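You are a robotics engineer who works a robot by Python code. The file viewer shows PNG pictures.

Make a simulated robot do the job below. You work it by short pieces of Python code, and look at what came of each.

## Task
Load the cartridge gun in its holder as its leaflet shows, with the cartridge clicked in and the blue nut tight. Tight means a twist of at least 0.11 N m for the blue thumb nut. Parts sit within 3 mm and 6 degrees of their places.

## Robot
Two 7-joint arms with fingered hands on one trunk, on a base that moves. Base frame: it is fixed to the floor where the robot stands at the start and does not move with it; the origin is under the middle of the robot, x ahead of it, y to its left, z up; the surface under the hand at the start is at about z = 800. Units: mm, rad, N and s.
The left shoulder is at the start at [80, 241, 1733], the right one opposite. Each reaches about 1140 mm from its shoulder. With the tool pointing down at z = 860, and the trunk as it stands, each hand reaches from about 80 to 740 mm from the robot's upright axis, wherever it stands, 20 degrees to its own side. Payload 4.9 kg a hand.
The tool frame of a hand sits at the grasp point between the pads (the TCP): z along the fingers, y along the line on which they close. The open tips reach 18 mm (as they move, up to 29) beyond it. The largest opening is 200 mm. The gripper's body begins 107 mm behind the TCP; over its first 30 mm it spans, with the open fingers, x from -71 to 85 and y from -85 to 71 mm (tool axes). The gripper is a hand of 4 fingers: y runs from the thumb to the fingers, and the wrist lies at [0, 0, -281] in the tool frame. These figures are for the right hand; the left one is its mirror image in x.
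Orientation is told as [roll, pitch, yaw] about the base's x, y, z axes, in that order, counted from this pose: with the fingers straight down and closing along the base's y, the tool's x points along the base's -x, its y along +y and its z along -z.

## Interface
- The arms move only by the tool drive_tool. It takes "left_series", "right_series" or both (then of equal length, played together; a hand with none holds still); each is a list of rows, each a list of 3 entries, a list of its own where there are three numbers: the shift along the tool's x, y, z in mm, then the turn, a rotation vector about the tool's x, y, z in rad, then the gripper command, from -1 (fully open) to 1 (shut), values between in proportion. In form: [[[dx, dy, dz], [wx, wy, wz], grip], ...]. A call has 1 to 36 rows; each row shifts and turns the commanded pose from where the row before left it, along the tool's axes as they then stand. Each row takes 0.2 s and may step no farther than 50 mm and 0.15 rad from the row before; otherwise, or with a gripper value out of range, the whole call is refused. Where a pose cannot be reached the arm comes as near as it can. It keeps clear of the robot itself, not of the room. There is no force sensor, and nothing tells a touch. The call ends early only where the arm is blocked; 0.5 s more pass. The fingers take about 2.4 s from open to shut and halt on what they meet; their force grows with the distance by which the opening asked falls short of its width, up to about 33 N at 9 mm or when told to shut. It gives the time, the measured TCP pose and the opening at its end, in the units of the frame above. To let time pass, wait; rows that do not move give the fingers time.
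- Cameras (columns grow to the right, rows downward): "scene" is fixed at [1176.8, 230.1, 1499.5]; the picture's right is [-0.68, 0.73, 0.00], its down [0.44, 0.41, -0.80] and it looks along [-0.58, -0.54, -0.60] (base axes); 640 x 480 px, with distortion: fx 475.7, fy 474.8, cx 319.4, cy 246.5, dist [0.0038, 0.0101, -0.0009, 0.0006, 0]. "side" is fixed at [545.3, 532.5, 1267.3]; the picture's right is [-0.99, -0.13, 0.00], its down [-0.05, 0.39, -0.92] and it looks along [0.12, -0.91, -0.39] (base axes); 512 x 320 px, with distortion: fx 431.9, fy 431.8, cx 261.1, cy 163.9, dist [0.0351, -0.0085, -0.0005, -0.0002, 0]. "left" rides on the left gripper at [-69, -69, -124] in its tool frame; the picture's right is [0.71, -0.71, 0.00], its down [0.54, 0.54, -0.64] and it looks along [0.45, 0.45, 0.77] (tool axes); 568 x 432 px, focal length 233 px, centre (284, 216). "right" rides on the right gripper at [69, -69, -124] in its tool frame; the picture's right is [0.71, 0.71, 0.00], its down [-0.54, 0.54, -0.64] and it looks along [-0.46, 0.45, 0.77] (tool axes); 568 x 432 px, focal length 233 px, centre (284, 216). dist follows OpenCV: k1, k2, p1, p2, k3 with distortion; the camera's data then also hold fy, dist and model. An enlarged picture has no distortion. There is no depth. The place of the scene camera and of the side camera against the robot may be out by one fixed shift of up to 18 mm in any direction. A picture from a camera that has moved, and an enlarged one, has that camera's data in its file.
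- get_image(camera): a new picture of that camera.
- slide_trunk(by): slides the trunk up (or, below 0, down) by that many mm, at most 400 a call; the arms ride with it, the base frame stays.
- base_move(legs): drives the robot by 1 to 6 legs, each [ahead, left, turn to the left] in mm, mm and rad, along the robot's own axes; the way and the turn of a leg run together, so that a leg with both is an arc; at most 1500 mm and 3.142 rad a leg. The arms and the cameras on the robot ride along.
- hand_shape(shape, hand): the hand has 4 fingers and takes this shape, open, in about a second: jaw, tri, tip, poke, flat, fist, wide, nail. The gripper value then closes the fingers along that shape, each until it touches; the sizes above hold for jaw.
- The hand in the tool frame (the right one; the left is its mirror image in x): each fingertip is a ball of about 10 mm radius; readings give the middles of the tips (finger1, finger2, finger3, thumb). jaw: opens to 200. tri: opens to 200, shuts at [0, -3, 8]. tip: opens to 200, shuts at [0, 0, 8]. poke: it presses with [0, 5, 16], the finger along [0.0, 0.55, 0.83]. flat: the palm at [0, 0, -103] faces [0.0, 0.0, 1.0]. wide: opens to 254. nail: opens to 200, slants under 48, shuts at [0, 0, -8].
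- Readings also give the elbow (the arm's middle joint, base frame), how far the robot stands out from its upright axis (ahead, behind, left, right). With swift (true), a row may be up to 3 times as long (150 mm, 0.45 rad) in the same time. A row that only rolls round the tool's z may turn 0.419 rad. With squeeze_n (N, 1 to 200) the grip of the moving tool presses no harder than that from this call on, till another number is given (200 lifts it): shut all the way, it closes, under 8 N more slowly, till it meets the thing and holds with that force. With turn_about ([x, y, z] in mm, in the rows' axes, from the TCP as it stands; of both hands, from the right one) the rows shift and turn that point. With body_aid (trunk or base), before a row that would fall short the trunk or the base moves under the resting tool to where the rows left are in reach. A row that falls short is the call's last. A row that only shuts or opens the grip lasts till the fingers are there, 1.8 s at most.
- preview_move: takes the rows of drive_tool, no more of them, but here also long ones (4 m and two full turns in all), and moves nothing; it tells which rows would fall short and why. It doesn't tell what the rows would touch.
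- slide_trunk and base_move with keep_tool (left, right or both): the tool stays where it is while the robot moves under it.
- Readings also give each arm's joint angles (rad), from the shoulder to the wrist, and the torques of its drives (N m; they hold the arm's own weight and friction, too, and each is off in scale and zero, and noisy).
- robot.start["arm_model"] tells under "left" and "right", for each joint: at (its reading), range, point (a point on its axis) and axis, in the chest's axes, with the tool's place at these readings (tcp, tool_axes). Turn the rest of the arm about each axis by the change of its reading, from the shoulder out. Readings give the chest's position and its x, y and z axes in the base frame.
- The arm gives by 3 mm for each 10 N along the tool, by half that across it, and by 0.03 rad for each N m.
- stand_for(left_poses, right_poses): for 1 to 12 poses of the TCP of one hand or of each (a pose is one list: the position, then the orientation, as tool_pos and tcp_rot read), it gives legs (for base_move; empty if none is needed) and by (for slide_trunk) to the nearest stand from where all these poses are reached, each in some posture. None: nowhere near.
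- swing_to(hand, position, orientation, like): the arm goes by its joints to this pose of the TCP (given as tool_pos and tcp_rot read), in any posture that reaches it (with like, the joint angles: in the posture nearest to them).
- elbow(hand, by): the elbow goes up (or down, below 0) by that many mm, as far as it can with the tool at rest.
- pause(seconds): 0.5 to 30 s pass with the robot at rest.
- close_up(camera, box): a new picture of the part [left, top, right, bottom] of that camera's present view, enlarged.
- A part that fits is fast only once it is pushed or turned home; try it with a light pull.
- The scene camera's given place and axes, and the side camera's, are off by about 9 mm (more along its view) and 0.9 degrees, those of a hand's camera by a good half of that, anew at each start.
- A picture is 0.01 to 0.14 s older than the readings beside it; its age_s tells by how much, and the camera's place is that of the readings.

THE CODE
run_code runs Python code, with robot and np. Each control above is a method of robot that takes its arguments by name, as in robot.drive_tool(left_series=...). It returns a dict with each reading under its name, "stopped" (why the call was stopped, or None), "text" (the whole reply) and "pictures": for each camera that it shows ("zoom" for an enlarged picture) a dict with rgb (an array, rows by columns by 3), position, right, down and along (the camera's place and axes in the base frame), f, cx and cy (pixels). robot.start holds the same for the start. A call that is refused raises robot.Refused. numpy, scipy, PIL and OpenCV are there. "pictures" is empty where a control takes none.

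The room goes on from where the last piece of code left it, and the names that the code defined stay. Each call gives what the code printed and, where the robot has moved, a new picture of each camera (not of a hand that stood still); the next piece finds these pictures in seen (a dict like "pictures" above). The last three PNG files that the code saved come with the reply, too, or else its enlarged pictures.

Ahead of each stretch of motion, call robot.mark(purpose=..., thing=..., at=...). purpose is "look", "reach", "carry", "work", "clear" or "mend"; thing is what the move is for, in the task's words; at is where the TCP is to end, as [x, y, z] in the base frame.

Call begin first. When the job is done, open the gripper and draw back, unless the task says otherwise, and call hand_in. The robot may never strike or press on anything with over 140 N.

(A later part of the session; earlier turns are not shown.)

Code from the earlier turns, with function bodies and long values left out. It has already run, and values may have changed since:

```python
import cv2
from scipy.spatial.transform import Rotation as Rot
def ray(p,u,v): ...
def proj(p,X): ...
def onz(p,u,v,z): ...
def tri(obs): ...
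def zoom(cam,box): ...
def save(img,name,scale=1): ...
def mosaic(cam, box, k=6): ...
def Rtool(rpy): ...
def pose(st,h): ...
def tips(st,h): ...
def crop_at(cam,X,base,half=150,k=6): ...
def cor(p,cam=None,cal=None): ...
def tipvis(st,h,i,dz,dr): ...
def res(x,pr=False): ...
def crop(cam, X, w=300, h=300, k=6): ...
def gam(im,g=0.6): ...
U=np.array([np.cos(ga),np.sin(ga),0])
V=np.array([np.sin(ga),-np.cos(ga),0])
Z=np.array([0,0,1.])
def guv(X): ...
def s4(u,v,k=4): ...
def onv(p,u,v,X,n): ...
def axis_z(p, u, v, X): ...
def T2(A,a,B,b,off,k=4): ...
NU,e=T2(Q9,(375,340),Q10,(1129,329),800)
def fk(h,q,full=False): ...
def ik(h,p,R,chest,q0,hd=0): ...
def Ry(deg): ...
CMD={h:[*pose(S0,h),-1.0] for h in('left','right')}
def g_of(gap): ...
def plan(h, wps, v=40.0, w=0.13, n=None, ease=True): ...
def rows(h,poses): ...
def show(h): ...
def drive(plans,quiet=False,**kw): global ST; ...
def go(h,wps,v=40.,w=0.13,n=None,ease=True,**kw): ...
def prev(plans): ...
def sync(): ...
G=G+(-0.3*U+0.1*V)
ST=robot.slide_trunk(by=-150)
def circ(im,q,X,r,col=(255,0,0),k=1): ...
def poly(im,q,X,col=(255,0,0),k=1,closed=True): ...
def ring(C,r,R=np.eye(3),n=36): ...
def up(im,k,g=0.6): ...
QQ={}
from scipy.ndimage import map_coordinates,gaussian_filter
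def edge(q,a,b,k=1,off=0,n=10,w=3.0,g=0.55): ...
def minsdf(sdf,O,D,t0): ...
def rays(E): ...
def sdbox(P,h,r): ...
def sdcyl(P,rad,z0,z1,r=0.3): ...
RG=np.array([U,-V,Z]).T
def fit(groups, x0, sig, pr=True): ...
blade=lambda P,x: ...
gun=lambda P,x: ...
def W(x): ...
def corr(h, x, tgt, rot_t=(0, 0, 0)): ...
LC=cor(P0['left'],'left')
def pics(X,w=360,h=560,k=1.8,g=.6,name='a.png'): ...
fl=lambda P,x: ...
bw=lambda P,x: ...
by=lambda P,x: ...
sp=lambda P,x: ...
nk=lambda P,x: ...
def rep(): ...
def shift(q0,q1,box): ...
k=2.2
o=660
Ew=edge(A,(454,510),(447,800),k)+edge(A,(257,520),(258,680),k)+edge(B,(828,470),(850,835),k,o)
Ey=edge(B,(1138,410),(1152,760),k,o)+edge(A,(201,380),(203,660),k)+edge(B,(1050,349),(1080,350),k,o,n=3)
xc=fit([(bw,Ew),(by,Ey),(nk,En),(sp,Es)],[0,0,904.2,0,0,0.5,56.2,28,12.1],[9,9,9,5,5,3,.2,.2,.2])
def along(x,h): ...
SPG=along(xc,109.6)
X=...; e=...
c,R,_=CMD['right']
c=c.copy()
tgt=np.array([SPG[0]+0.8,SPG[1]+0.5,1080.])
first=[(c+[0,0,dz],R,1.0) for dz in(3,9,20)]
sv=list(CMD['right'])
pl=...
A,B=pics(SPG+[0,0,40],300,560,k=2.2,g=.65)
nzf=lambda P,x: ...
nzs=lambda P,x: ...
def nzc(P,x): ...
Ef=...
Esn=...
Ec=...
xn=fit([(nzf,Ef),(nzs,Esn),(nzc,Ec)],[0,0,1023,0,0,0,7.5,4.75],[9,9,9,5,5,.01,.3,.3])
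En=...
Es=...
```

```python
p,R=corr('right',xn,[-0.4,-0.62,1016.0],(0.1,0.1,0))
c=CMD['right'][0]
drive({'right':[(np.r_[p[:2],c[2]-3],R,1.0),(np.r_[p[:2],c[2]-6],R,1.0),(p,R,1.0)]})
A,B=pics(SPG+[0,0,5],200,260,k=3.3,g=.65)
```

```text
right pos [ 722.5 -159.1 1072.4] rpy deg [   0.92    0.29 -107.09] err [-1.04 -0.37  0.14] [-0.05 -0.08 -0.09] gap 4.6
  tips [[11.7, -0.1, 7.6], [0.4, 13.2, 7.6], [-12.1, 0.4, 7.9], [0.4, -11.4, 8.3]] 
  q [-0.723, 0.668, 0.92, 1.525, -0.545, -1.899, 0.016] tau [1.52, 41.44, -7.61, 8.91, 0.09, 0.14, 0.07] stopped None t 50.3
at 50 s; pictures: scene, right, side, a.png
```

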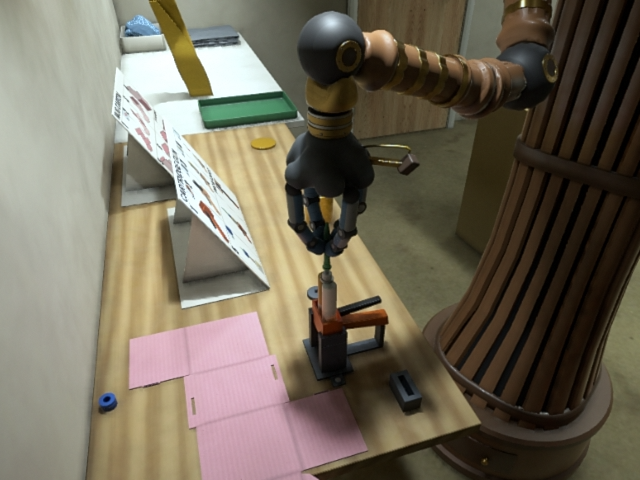

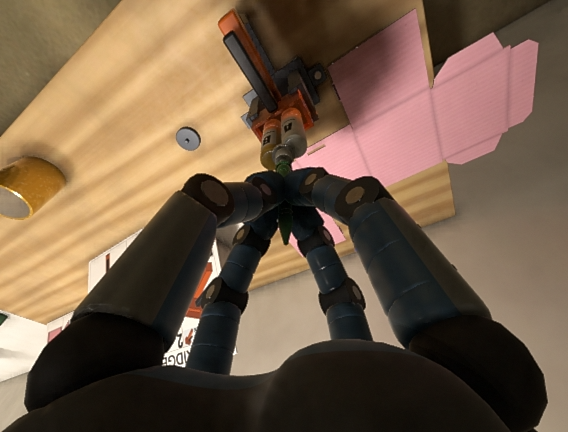

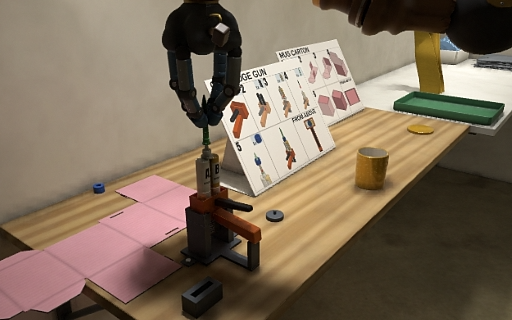

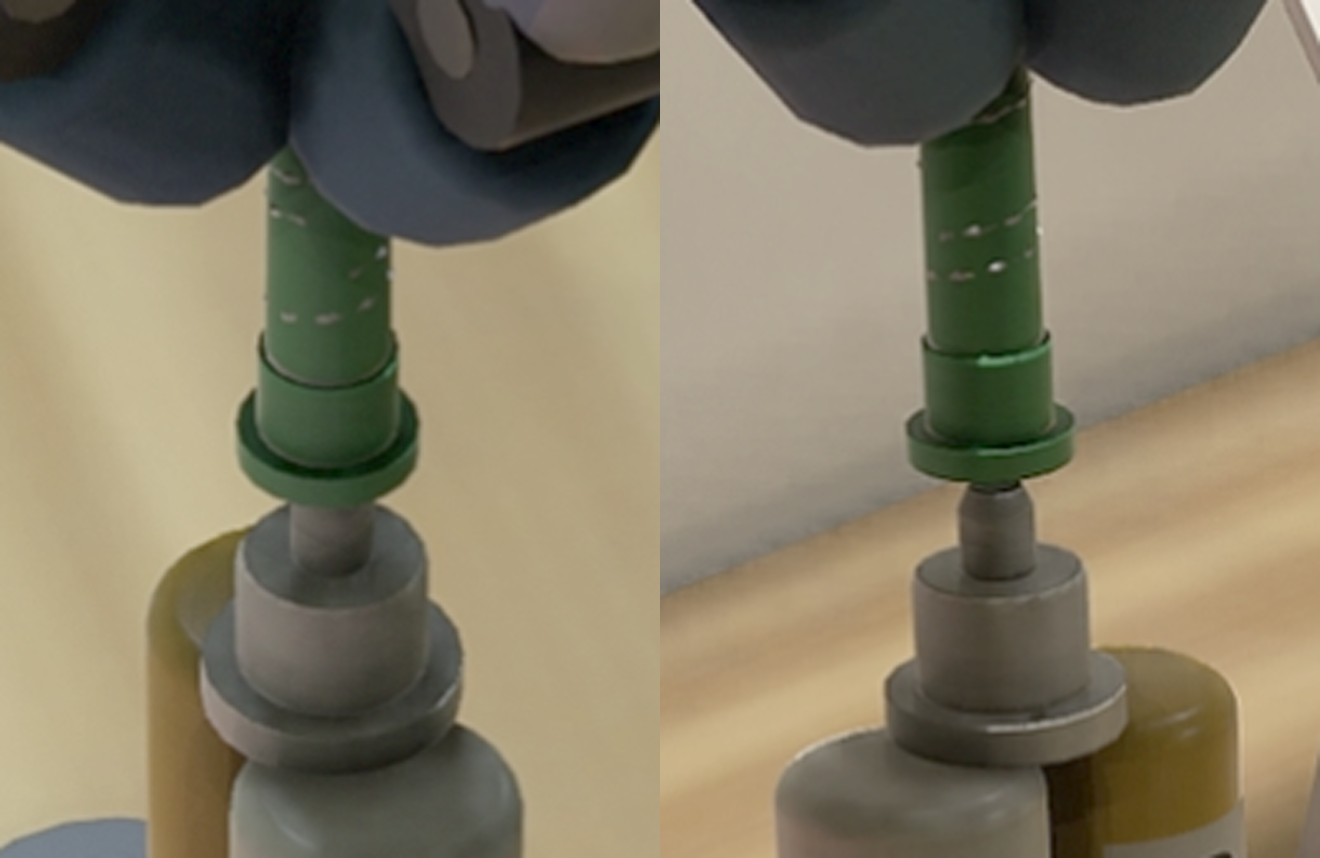

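```python
p,R,_=CMD['right'];p=p+[-0.35,0.05,0]
robot.mark(purpose='work',thing='nozzle',at=[float(p[0]),float(p[1]),float(p[2]-11)])
drive({'right':[(p-[0,0,d],R,1.0) for d in(1.5,3.5,6,8.5,10.5,11.5)]})
A,B=pics(SPG+[0,0,5],200,260,k=3.3,g=.65)
```

```text
right pos [ 722.1 -158.3 1061.7] rpy deg [   0.92    0.29 -107.09] err [-1.09  0.38  0.94] [-0.05 -0.08 -0.09] gap 4.6
  tips [[11.7, -0.1, 7.6], [0.4, 13.2, 7.6], [-12.1, 0.4, 7.9], [0.4, -11.4, 8.3]] 
  q [-0.723, 0.66, 0.923, 1.51, -0.536, -1.878, 0.024] tau [1.04, 40.15, -7.23, 8.61, 0.2, 0.14, 0.0] stopped None t 51.8
at 52 s; pictures: scene, right, side, a.png
```

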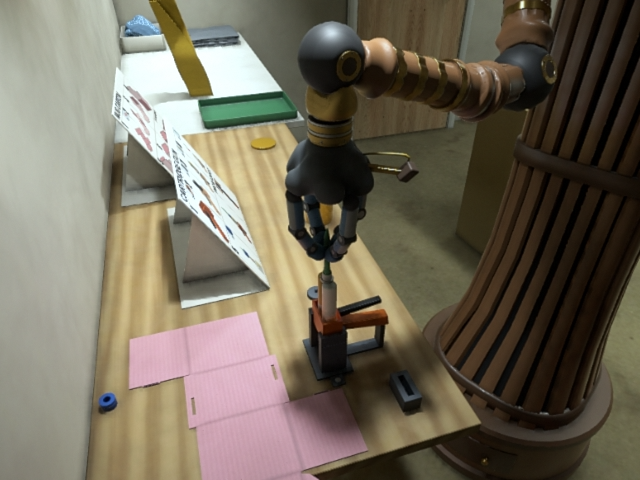

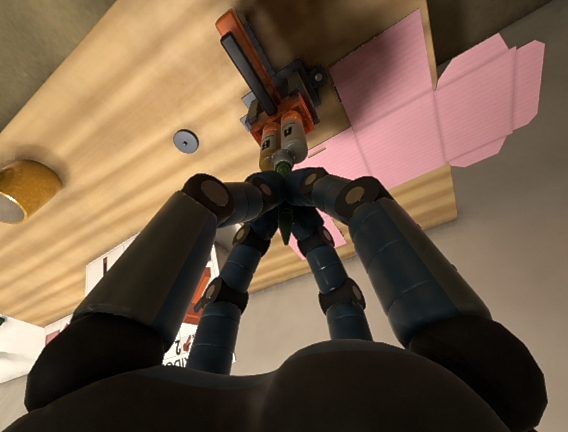

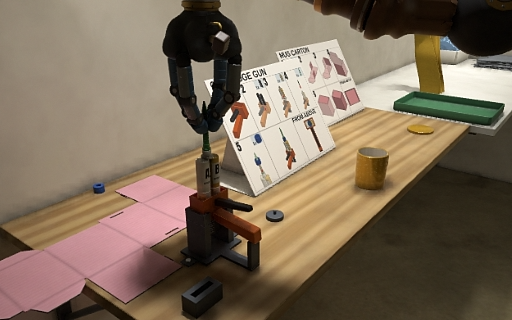

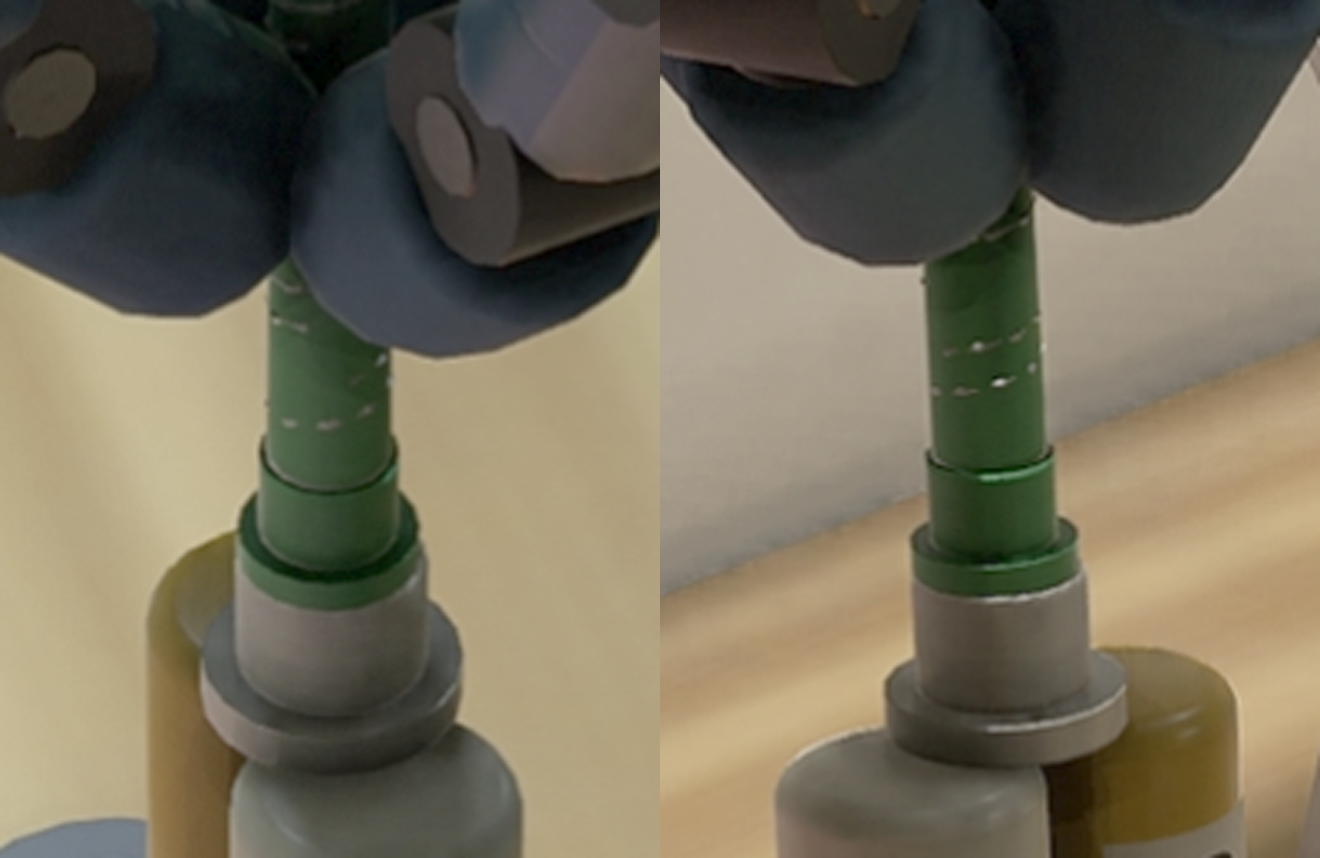

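```python
wa=mosaic('scene',[0,0,150,480],k=2);wa['cam']='scene';WA=cor(wa)
wb=mosaic('side',[0,0,256,230],k=2);wb['cam']='side';WB=cor(wb)
def ortho(q,v,us,zs,sl=0.0):
    uu,zz=np.meshgrid(us,zs);X=np.array([G[0],G[1],0])+uu[...,None]*U+(v+sl*uu)[...,None]*V+zz[...,None]*Z
    uv=proj(q,X.reshape(-1,3)).reshape(*uu.shape,2).astype(np.float32)
    g=np.log(q['rgb'].astype(np.float32).mean(2)+5)
    return cv2.remap(g,uv[...,0],uv[...,1],cv2.INTER_LINEAR,borderValue=np.nan)
us=np.arange(-420,-20,2.);zs=np.arange(1060,850,-2.)
def hp(a): return gaussian_filter(a,2)-gaussian_filter(a,12)
sc_=[]
for v in range(400,520,5):
    a,b=ortho(WA,v,us,zs),ortho(WB,v,us,zs)
    m=np.isfinite(a)&np.isfinite(b)&(a>3)&(b>3)
    a=np.where(m,a,np.nanmean(a[m]));b=np.where(m,b,np.nanmean(b[m]))
    m2=cv2.erode(m.astype(np.uint8),np.ones((31,31)),borderValue=0)>0
    sc_.append((v,round(np.corrcoef(hp(a)[m2],hp(b)[m2])[0,1],2),int(m2.sum())))
print(sc_)
a,b=ortho(WA,420,us,zs),ortho(WB,420,us,zs)
save(np.clip(128+5000*np.vstack([hp(np.nan_to_num(a,nan=4.9)),hp(np.nan_to_num(b,nan=4.9))]),0,255),'a.png',4)
q=mosaic('right',[380,160,568,300],k=5);q['cam']='right';QW=cor(q);save(gam(q['rgb']),'b.png')
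```

```text
[(400, np.float64(-0.04), 7952), (405, np.float64(-0.06), 8065), (410, np.float64(-0.07), 8193), (415, np.float64(0.03), 8251), (420, np.float64(0.11), 8384), (425, np.float64(0.04), 8521), (430, np.float64(-0.17), 8646), (435, np.float64(-0.25), 8794), (440, np.float64(-0.23), 8903), (445, np.float64(-0.14), 9020), (450, np.float64(-0.1), 9144), (455, np.float64(-0.04), 9255), (460, np.float64(-0.09), 9370), (465, np.float64(0.03), 9493), (470, np.float64(0.14), 9604), (475, np.float64(0.12), 9657), (480, np.float64(0.07), 9617), (485, np.float64(0.09), 9489), (490, np.float64(0.15), 9290), (495, np.float64(0.17), 8991), (500, np.float64(0.11), 8601), (505, np.float64(0.01), 8145), (510, np.float64(-0.06), 7598), (515, np.float64(-0.03), 6975)]
at 52 s; pictures: a.png, b.png
```

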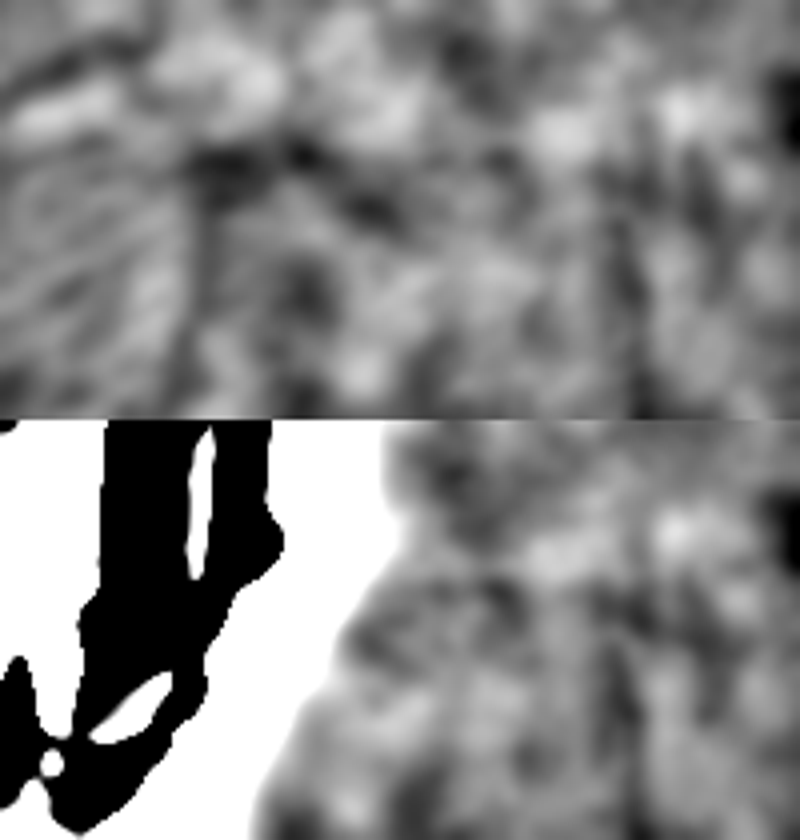

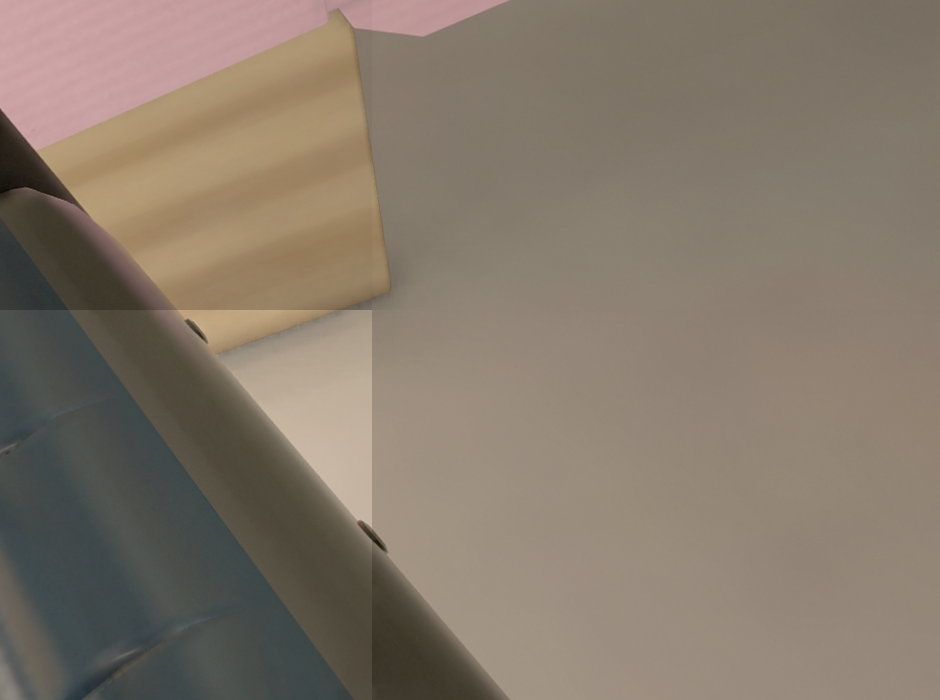

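```python
us=np.arange(-200,0,2.);out=[]
for v in range(412,434,2):
    a,b=ortho(WA,v,us,zs),ortho(WB,v,us,zs)
    a=hp(np.nan_to_num(a,nan=4.9))[10:-10,12:-22];b=hp(np.nan_to_num(b,nan=4.9))[10:-10,12:-22]
    out.append((v,round(float(np.corrcoef(a.ravel(),b.ravel())[0,1]),2)))
print(out)
Ln=cor(robot.get_image(camera='left')['pictures']['left'],'left');save(gam(Ln['rgb'],.7),'a.png',1.6)
for nm,u,v in[('green',305,92),('green',330,60),('green',280,60),('red',335,150),('red',292,140)]: print(nm,onz(Ln,u,v,0))
for nm,u,v in[('green',232,132),('green',257,128),('green',250,100),('red',280,142),('red',252,150),('base rim',322,140),('base rim',380,76)]: print(nm,onz(LC,u,v,0))
def UV(u,v,z): return np.array([G[0],G[1],z])+u*U+v*V
print(guv(NU),ST['chest position'],ST['right_elbow'])
def segd(P,a,b):
    t=np.clip((P-a)@(b-a)/((b-a)@(b-a)),0,1);return np.linalg.norm(P-a-t*(b-a))
for base in[(240,30),(250,60)]:
    ch=np.array(ST['chest position'])+[*base,0];q=np.array(ST['right_joint angles'])
    print(base,guv([*base,0]))
    for p,y in[(UV(60,240,1000),-60),(UV(-9,279,836),-30),(UV(20,200,836),-30),(UV(20,310,820),-30),(UV(20,310,850),-30)]:
        q,e=ik('right',p,Ry(y),ch,q);pts=fk('right',q,True)[2]+ch
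        print(guv(p),q,round(e,1),'elbow',guv(pts[3]),'nozzle',round(segd(UV(0,0,1094),pts[3],pts[5])),'leaflet',round(segd(UV(-225,215,1063),pts[3],pts[5])))
    q=np.array(ST['right_joint angles'])
    for p,y in[(UV(0,0,1125),0),(UV(0,0,1125),55),(UV(0,0,1025),55),(UV(0,0,1025),-100),(UV(0,0,1025),-250)]:
        q,e=ik('right',p,Ry(y),ch+[0,0,150],q);print('  up',guv(p),y,q,round(e,1))
```

```text
[(412, -0.0), (414, 0.17), (416, 0.43), (418, 0.72), (420, 0.93), (422, 0.94), (424, 0.74), (426, 0.44), (428, 0.19), (430, 0.01), (432, -0.07)]
green [564.47 447.21   0.  ]
green [616.31 322.71   0.  ]
green [711.52 490.64   0.  ]
red [312.87 420.79   0.  ]
red [424.26 570.26   0.  ]
green [564.19 552.43   0.  ]
green [479.91 435.38   0.  ]
green [599.86 352.37   0.  ]
red [333.39 401.56   0.  ]
red [415.62 554.41   0.  ]
base rim [171.92 221.27   0.  ]
base rim [ 224.41 -180.16    0.  ]
[ -8.58 390.55 816.66] [3.2, 1.9, 1584.4] [321.7, -71.8, 1244.0]
(240, 30) [ -82.28 -510.81    0.  ]
[  60.  240. 1000.] [-0.48  0.56  0.79  1.4  -0.4  -1.8  -0.84] 0.0 elbow [ -40.69 -158.21 1222.71] nozzle 150 leaflet 338
[ -9. 279. 836.] [-0.22  0.55  0.71  0.97 -0.35 -1.41 -1.41] 0.0 elbow [ -91.08 -114.22 1220.3 ] nozzle 111 leaflet 213
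[ 20. 200. 836.] [-0.42  0.37  0.71  1.22 -0.24 -1.51 -1.29] 0.0 elbow [-106.94 -189.78 1180.33] nozzle 68 leaflet 246
[ 20. 310. 820.] [-0.09  0.69  0.62  0.65 -0.4  -1.26 -1.34] 0.0 elbow [ -86.98  -56.94 1261.96] nozzle 141 leaflet 230
[ 20. 310. 850.] [-0.14  0.65  0.63  0.8  -0.37 -1.37 -1.36] 0.0 elbow [ -81.86  -73.61 1251.35] nozzle 138 leaflet 239
  up [   0.    0. 1125.] 0 [-0.93 -0.1   0.76  2.03  0.08 -1.96 -1.36] 0.0
  up [   0.    0. 1125.] 55 [-1.04 -0.11  0.85  2.03  0.09 -1.96 -2.3 ] 0.0
  up [   0.    0. 1025.] 55 [-1.04 -0.17  0.8   1.82  0.12 -1.71 -2.26] 0.0
  up [   0.    0. 1025.] -100 [-0.78 -0.13  0.58  1.82  0.08 -1.71  0.39] 0.0
  up [   0.    0. 1025.] -250 [-1.43  0.77  2.09  1.82 -0.66 -1.42  2.1 ] 0.0
(250, 60) [ -51.34 -517.34    0.  ]
[  60.  240. 1000.] [-0.45  0.54  0.8   1.43 -0.39 -1.82 -0.89] 0.0 elbow [ -20.89 -161.97 1217.83] nozzle 148 leaflet 341
[ -9. 279. 836.] [-0.18  0.53  0.72  0.99 -0.35 -1.42 -1.46] 0.0 elbow [ -70.98 -118.74 1217.  ] nozzle 102 leaflet 217
[ 20. 200. 836.] [-0.39  0.35  0.72  1.25 -0.23 -1.52 -1.33] 0.0 elbow [ -87.57 -196.15 1176.55] nozzle 61 leaflet 248
[ 20. 310. 820.] [-0.06  0.67  0.63  0.69 -0.39 -1.28 -1.39] 0.0 elbow [ -67.79  -64.82 1255.29] nozzle 131 leaflet 235
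[ 20. 310. 850.] [-0.11  0.64  0.64  0.83 -0.37 -1.38 -1.41] 0.0 elbow [ -62.63  -79.83 1246.02] nozzle 129 leaflet 244
  up [   0.    0. 1125.] 0 [-0.92 -0.15  0.79  2.06  0.11 -1.96 -1.39] 0.0
  up [   0.    0. 1125.] 55 [-1.1  -0.18  0.94  2.06  0.16 -1.95 -2.3 ] 0.0
  up [   0.    0. 1025.] 55 [-1.1  -0.24  0.86  1.85  0.18 -1.7  -2.26] 0.0
  up [   0.    0. 1025.] -100 [-0.75 -0.17  0.6   1.85  0.1  -1.71  0.35] 0.0
  up [   0.    0. 1025.] -250 [-1.38  0.78  2.12  1.85 -0.65 -1.42  2.01] 0.0
at 52 s; pictures: a.png
```

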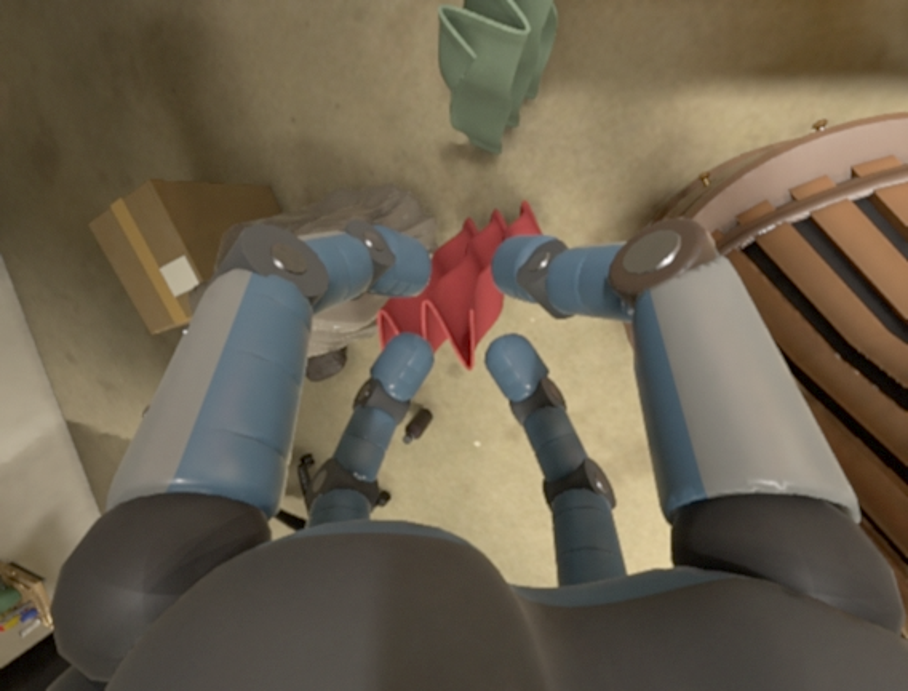

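```python
print('green top',tri([(LC,240,105),(Ln,300,20)]),'red top',tri([(LC,268,225),(Ln,280,205)]))
def track(q,ch,a,b,ya,yb,n=8):
    res=[]
    for t in np.linspace(0,1,n+1)[1:]:
        p=a+t*(b-a);q,e=ik('right',p,Ry(ya+t*(yb-ya)),ch,q);pts=fk('right',q,True)[2]+ch
        res.append((e,min(segd(UV(0,0,z),pts[3],pts[5]) for z in(1094,1010)),segd(UV(-225,215,1063),pts[3],pts[5])))
    r=np.array(res);return q,(round(r[:,0].max(),1),round(r[:,1].min()),round(r[:,2].min())),guv(pts[3])
q0=np.array(ST['right_joint angles']);ch0=np.array(ST['chest position'])
q1,_,_=track(q0,ch0,CMD['right'][0],UV(0,0,1125),-107,-107,4);print(q1)
for base,dz in[((240,30),0),((225,-10),-30),((210,-40),-60)]:
  for az in(0,25,40):
    ch=ch0+[*base,dz];d=112.6*(np.cos(np.radians(az))*V+np.sin(np.radians(az))*U);y=-30.35+az
    n0=UV(-8.6,390.6,836);n1=UV(12,312,836)
    s=UV(0,0,1125)+[*base,dz]
    qa,ra,_=track(q1,ch,s,n0-d,-107,y);qb,rb,el=track(qa,ch,n0-d,n1-d,y,y,3);qc,rc_,_=track(qb,ch,n1-d,n1-[0,0,16],y,y,3)
    print(base,dz,az,'reach',ra,'drag',rb,el,'pick',rc_,qc)
```

```text
green top (array([645.97, 331.83, 296.14]), array([17.02, 17.02])) red top (array([287.52, 485.03, 604.05]), array([14., 14.]))
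[-0.7   0.73  0.89  1.54 -0.6  -1.99 -0.02]
(240, 30) 0 0 reach (np.float64(0.0), 109, 214) drag (np.float64(0.0), 70, 221) [-110.45 -192.13 1178.36] pick (np.float64(0.0), 83, 224) [-0.09  0.69  0.65  0.66 -0.41 -1.27 -1.35]
(240, 30) 0 25 reach (np.float64(0.0), 121, 173) drag (np.float64(0.0), 99, 178) [-136.18 -188.76 1171.67] pick (np.float64(0.0), 99, 203) [-0.06  0.68  0.57  0.66 -0.36 -1.27 -1.77]
(240, 30) 0 40 reach (np.float64(0.0), 129, 153) drag (np.float64(0.0), 117, 157) [-144.53 -176.48 1173.72] pick (np.float64(0.0), 111, 187) [-0.05  0.67  0.52  0.66 -0.33 -1.28 -2.01]
(225, -10) -30 0 reach (np.float64(0.0), 105, 206) drag (np.float64(0.0), 72, 214) [-135.26 -186.62 1154.02] pick (np.float64(0.0), 83, 215) [-0.17  0.69  0.64  0.73 -0.4  -1.34 -1.3 ]
(225, -10) -30 25 reach (np.float64(0.0), 119, 165) drag (np.float64(0.0), 105, 172) [-163.53 -183.65 1145.21] pick (np.float64(0.0), 103, 197) [-0.14  0.68  0.56  0.73 -0.35 -1.35 -1.71]
(225, -10) -30 40 reach (np.float64(0.0), 126, 145) drag (np.float64(0.0), 125, 150) [-172.98 -172.46 1146.21] pick (np.float64(0.0), 117, 180) [-0.12  0.67  0.51  0.73 -0.32 -1.35 -1.96]
(210, -40) -60 0 reach (np.float64(0.0), 103, 199) drag (np.float64(0.0), 74, 209) [-151.21 -181.66 1132.13] pick (np.float64(0.0), 84, 206) [-0.21  0.71  0.63  0.77 -0.4  -1.4  -1.26]
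(210, -40) -60 25 reach (np.float64(0.0), 116, 158) drag (np.float64(0.0), 110, 166) [-181.44 -178.39 1121.34] pick (np.float64(0.0), 107, 191) [-0.18  0.7   0.55  0.77 -0.35 -1.41 -1.67]
(210, -40) -60 40 reach (np.float64(0.0), 122, 137) drag (np.float64(0.0), 131, 143) [-192.2  -167.59 1121.51] pick (np.float64(0.0), 120, 175) [-0.17  0.69  0.5   0.77 -0.31 -1.41 -1.92]
at 52 s; pictures: none, as the robot has not moved
```

```python
p,R,_=CMD['right'];p=p.copy()
robot.mark(purpose='clear',thing='nozzle',at=[float(p[0]),float(p[1]),1122.])
pl=[(p,R,g_of(45))]
sv=list(CMD['right']);CMD['right']=list(pl[-1])
pl+=plan('right',[(np.r_[p[:2],1122.],Ry(-107),g_of(130))],n=6);CMD['right']=sv
drive({'right':pl})
A,B=pics(SPG+[0,0,30],300,520,k=2.0,g=.65)
```

```text
right pos [ 721.2 -157.8 1124.4] rpy deg [   0.34    0.   -107.03] err [-1.99  0.88  2.4 ] [-0.1  -0.33 -0.03] gap 112.3
  tips [[66.3, -0.1, 9.0], [0.0, 65.5, 8.6], [-65.9, -0.6, 9.0], [0.1, -67.7, 9.3]] 
  q [-0.7, 0.712, 0.874, 1.573, -0.583, -1.998, -0.009] tau [1.54, 42.17, -7.45, 8.26, 0.01, 0.01, 0.01] stopped None t 54.9
at 55 s; pictures: scene, right, side, a.png
```

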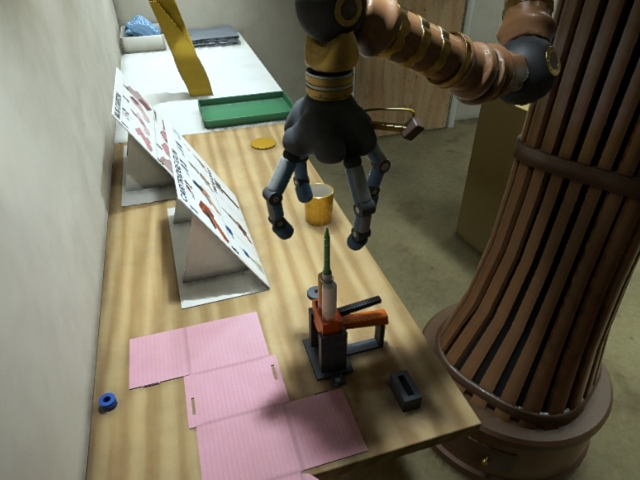

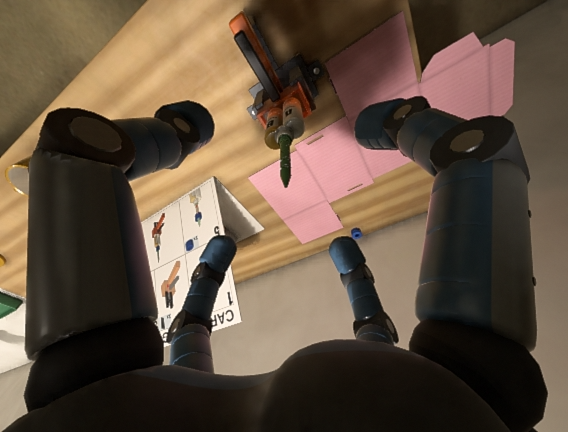

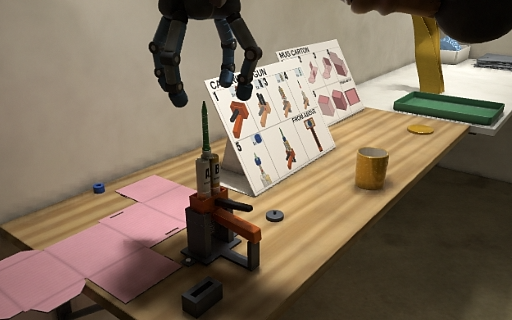

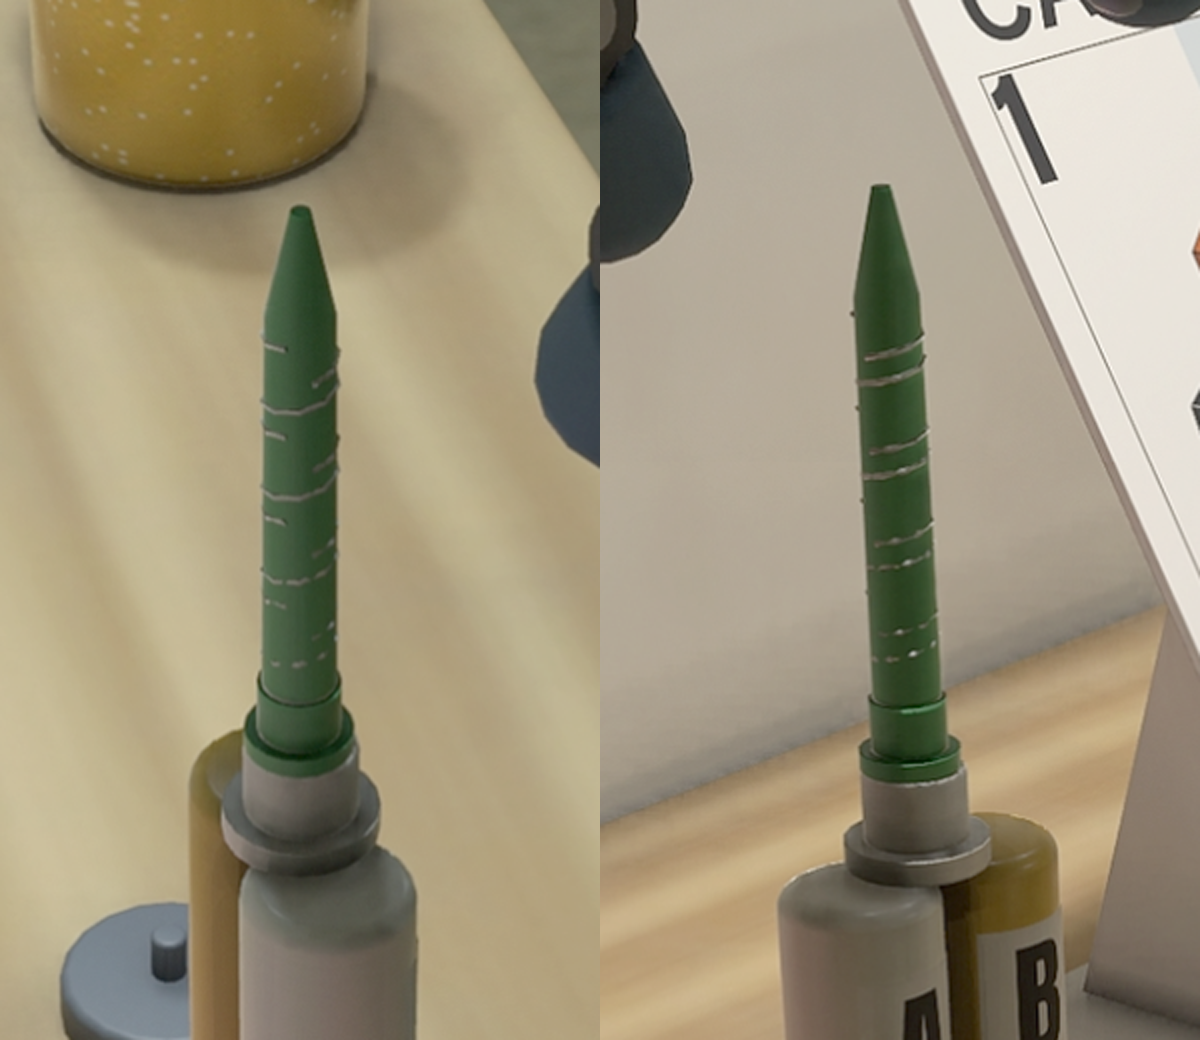

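```python
NZT,e=T2(A,(301,211),B,(880,187),600,2.0);print('nozzle tip',NZT,guv(NZT),e)
robot.mark(purpose='reach',thing='blue nut',at=[962.,-128.,1122.])
before={h:pose(ST,h) for h in CMD}
ST=robot.base_move(legs=[[240,30,0]]);print(ST['text'])
sync()
```

```text
nozzle tip [ 723.28 -157.47 1093.36] [   0.13    0.97 1093.36] [0.15 0.15]
t: 57.6
left_tool_pos: [562.8, 382.7, 856.1]
left_tcp_rot: [-0.005, -0.449, 0.281]
left_finger_gap: 45.3
left_shape: jaw
left_fingertips: [[-30.6, 0.0, 8.0], [0.3, 31.3, 9.0], [31.1, -0.5, 7.9], [1.1, -33.1, 8.2]]
left_joint angles: [-0.62, -0.864, 0.325, 2.122, -0.058, -0.937, 2.323]
left_joint torques: [3.71, -10.63, 6.88, 10.77, -0.83, 0.74, 0.07]
left_elbow: [69.9, 465.8, 1263.6]
right_tool_pos: [961.9, -127.2, 1123.2]
right_tcp_rot: [0.001, -0.001, -1.869]
right_finger_gap: 130.3
right_shape: jaw
right_fingertips: [[75.2, 0.1, 8.5], [-0.3, 74.5, 9.4], [-75.2, 0.2, 8.6], [-0.3, -74.1, 9.5]]
right_joint angles: [-0.696, 0.716, 0.871, 1.567, -0.586, -2.0, -0.009]
right_joint torques: [0.09, 40.79, -6.7, 8.61, 0.22, -0.15, -0.05]
right_elbow: [579.6, -32.8, 1261.7]
trunk travel left (down, up): [-601.0, 239.0]
robot x, y, heading: [242.4, 32.7, -0.001]
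stands out: [829.0, 300.0, 518.0, 349.0]
chest position: [244.6, 32.8, 1584.3]
chest axes: [[1.0, 0.0, -0.0033], [-0.0001, 1.0, -0.0015], [0.0033, 0.0015, 1.0]]
at 58 s; pictures: scene, right, left, side
```

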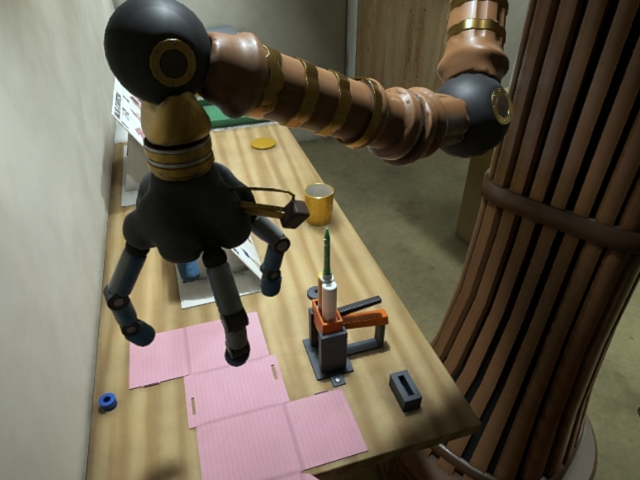

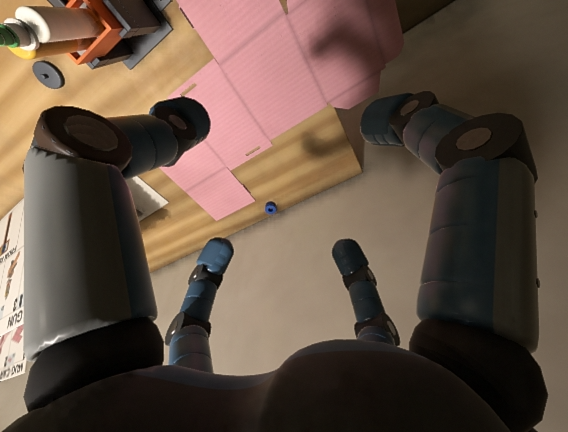

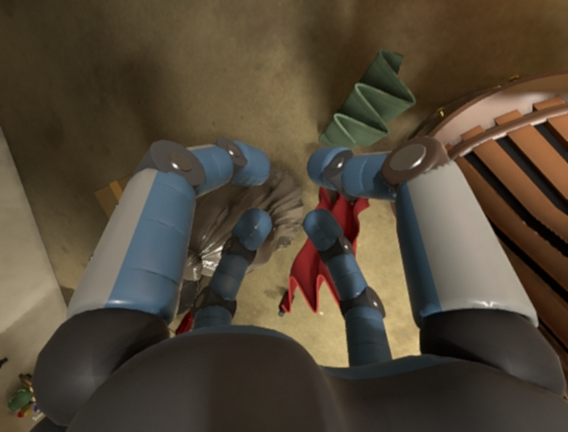

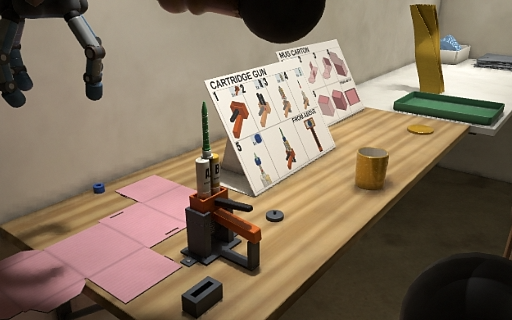

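```python
yN=-85.35;dN=np.array([np.cos(np.radians(4.65)),np.sin(np.radians(4.65)),0])
hov=np.r_[NU[:2],854.]-112.5*dN-3*V
robot.mark(purpose='reach',thing='blue nut',at=[float(x) for x in hov])
pl=plan('right',[(hov+[0,45,70]-8*V,Ry(yN),-1.0),(hov,None,None)],v=40)
def check(pl):
    q=np.array(ST['right_joint angles']);ch=np.array(ST['chest position']);out=[]
    for p,R,g in pl:
        q,e=ik('right',p,R,ch,q);pts=fk('right',q,True)[2]+ch
        out.append([*guv(p),e,min(segd(UV(0,0,z),pts[3],pts[5]) for z in(1094,1010)),segd(UV(-225,215,1063),pts[3],pts[5]),q[5],q[6]])
    print(np.array(out));return np.array(out)
o_=check(pl);prev({'right':pl})
if o_[:,4].min()>100 and o_[:,3].max()<1:
    drive({'right':pl});print(ST['right_elbow'])
    ims=[]
    for cam in['scene','side']:
        q=cor(crop(cam,NU+[0,0,20],340,380));QQ[cam]=q;im=up(q['rgb'],2,.6)
        circ(im,q,tips(ST,'right')[1],10,k=2);poly(im,q,ring(NU,13.4),k=2)
        ims.append(im)
    save(np.hstack(ims),'a.png');A,B=QQ['scene'],QQ['side']
```

```text
[[ 134.01  194.74 1112.77    0.    224.64  454.46   -1.99   -0.06]
 [ 110.7   201.16 1092.59    0.    206.54  428.36   -1.97   -0.14]
 [  84.72  209.46 1068.08    0.    187.21  397.66   -1.94   -0.23]
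 [  60.17  218.48 1042.82    0.    170.17  367.     -1.9    -0.32]
 [  36.94  228.11 1016.89    0.    155.63  336.4    -1.85   -0.39]
 [  14.91  238.29  990.35    0.    143.82  305.92   -1.8    -0.45]
 [  -6.04  248.92  963.3     0.    134.97  275.75   -1.74   -0.51]
 [ -26.03  259.9   935.81    0.    129.33  246.17   -1.68   -0.55]
 [ -44.78  271.45  907.69    0.    127.04  217.71   -1.61   -0.57]
 [ -59.57  283.1   881.18    0.    128.03  194.06   -1.53   -0.59]
 [ -68.67  291.27  863.1     0.    130.68  179.5    -1.48   -0.6 ]
 [ -73.1   295.4   854.      0.    132.73  172.57   -1.45   -0.61]]
every row is in reach
right fingertips at the last pose, as now bent (base frame): [[935.0, -296.0, 846.0], [1016.0, -364.0, 845.0], [947.0, -445.0, 845.0], [867.0, -376.0, 845.0]]
right pos [ 942.2 -370.6  852.8] rpy deg [  0.23   0.   -85.37] err [ 1.84 -1.16 -1.2 ] [ 0.02 -0.23 -0.02] gap 199.4
  tips [[109.7, 0.0, 8.2], [-0.7, 110.5, 8.6], [-109.8, -0.5, 8.1], [-0.5, -110.2, 7.4]] 
  q [-0.22, 0.552, 0.862, 1.075, -0.408, -1.459, -0.599] tau [0.45, 38.96, -5.4, 9.65, 0.25, -0.01, 0.02] stopped None t 61.1
[577.0, -180.8, 1216.8]
at 61 s; pictures: scene, right, side, a.png
```

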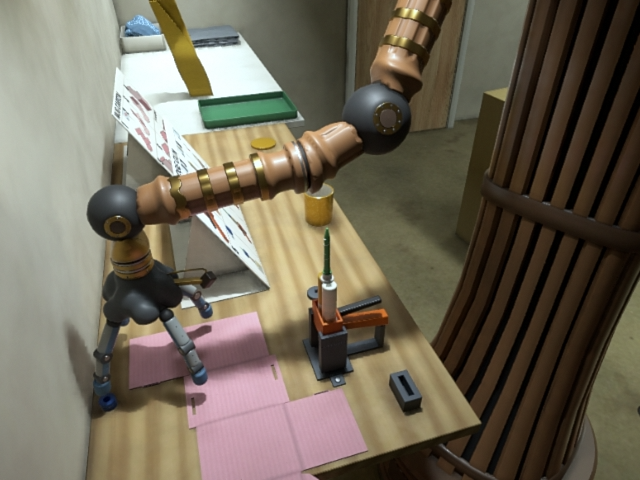

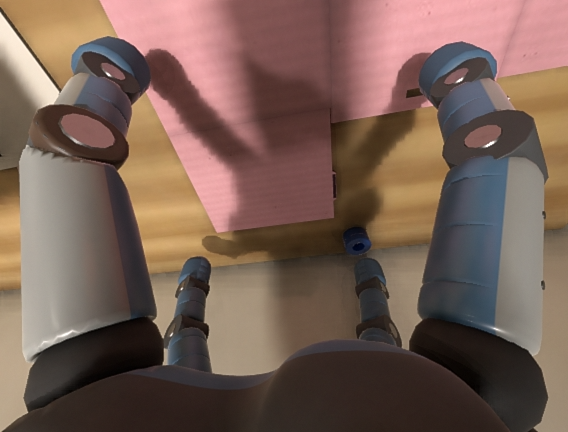

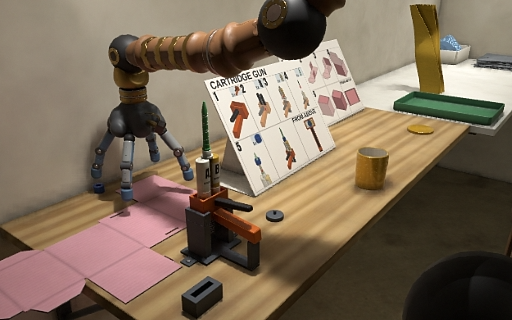

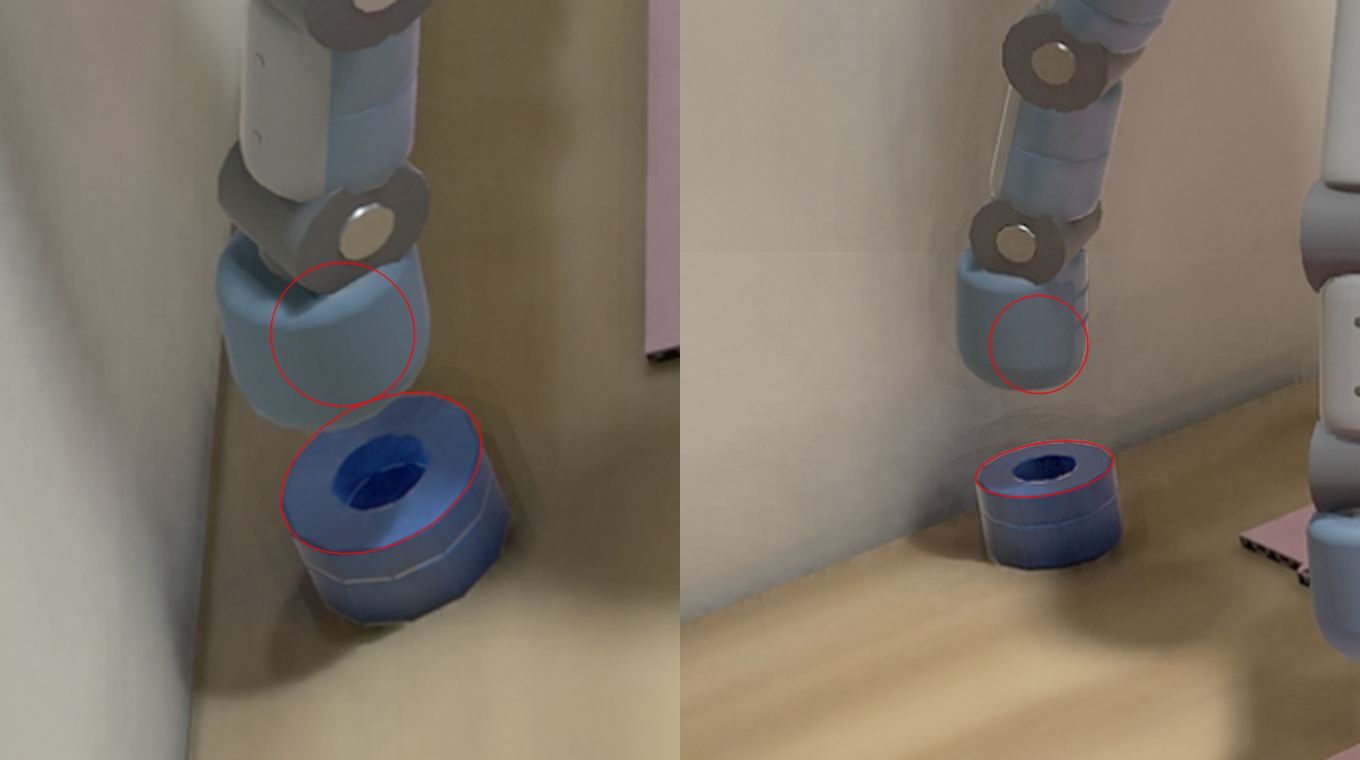

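```python
k=2;o=680
E=edge(A,(217,290),(228,360),k,n=6)+edge(A,(424,270),(431,320),k,n=5)+edge(A,(240,392),(262,413),k,n=4)+edge(A,(280,423),(315,430),k,n=4)
E+=edge(B,(956,275),(958,335),k,o,n=6)+edge(B,(1087,270),(1088,335),k,o,n=6)+edge(B,(962,355),(975,374),k,o,n=3)+edge(B,(985,381),(1005,388),k,o,n=3)+edge(B,(1015,389),(1040,388),k,o,n=4)+edge(B,(1055,385),(1075,372),k,o,n=3)
tipm=lambda P,x: sdcyl(P,x[6],0,40,x[7])
g=guv(NU)
xt=fit([(tipm,E)],[g[0],-g[1],835,0,0,0,12.5,9],[9,9,9,2,2,.01,1,3])
print('tip bottom',W(xt),'nut',NU,'diff',W(xt)-NU,'TCP',ST['right_tool_pos'])
q=cor(crop('right',NU+[0,0,10],420,420));im=up(q['rgb'],2,.6);poly(im,q,ring(NU,13.4),k=2);circ(im,q,W(xt)+[0,0,12.5],12.5,k=2);save(im,'b.png')
```

```text
fit [  -7.16 -390.16  838.26   -6.67   -3.15    0.     12.51    7.91] rms mm 0.33149999999999996 sd [0.35 0.24 0.32 0.83 1.16 0.01 0.08 0.69]
tip bottom [1055.46 -360.42  838.26] nut [1055.08 -361.84  816.66] diff [ 0.38  1.42 21.6 ] TCP [942.2, -370.6, 852.8]
at 61 s; pictures: b.png
```

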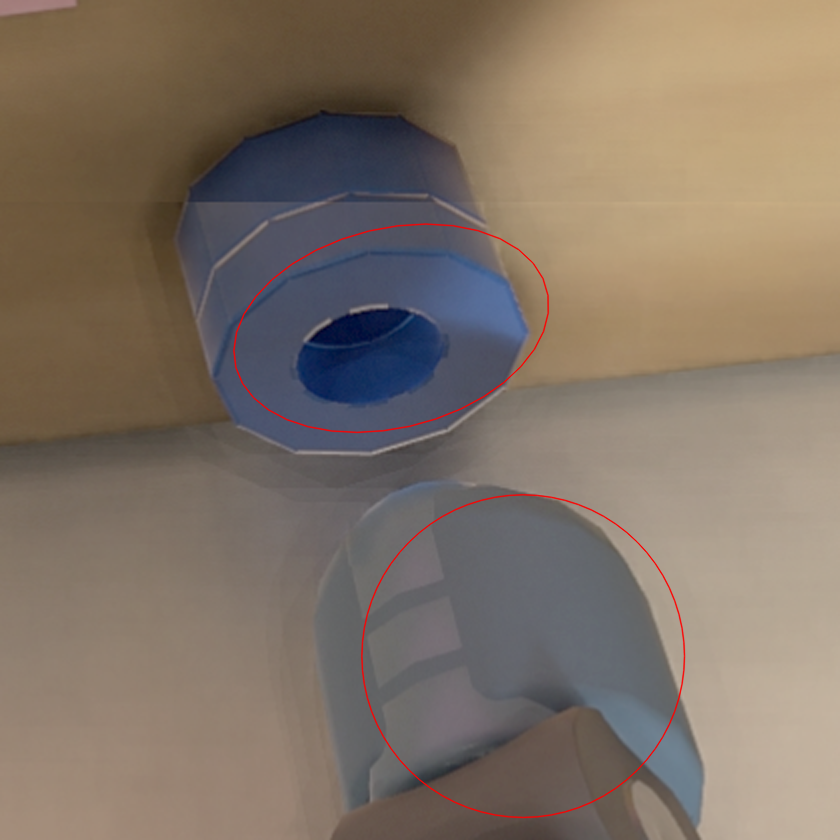

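```python
p,R,g=CMD['right'];p=p+[-0.2,-1.4,0]
robot.mark(purpose='reach',thing='blue nut',at=[float(p[0]),float(p[1]),float(p[2]-23)])
drive({'right':[(p-[0,0,d],R,g) for d in(6,14,19,22,23.2)]})
A,B=pics(NU+[0,0,12],260,260,k=2.6)
```

```text
right pos [ 942.  -372.1  831.6] rpy deg [  0.52   0.   -85.31] err [ 1.84 -1.26  0.8 ] [ 0.04 -0.51  0.04] gap 199.2
  tips [[109.7, 0.0, 8.2], [-1.0, 110.2, 7.6], [-109.8, -0.5, 8.1], [-0.5, -110.2, 7.4]] 
  q [-0.211, 0.559, 0.888, 1.016, -0.422, -1.396, -0.602] tau [0.08, 37.02, -4.92, 8.62, 0.21, -0.11, -0.07] stopped None t 62.4
at 62 s; pictures: scene, right, side, a.png
```

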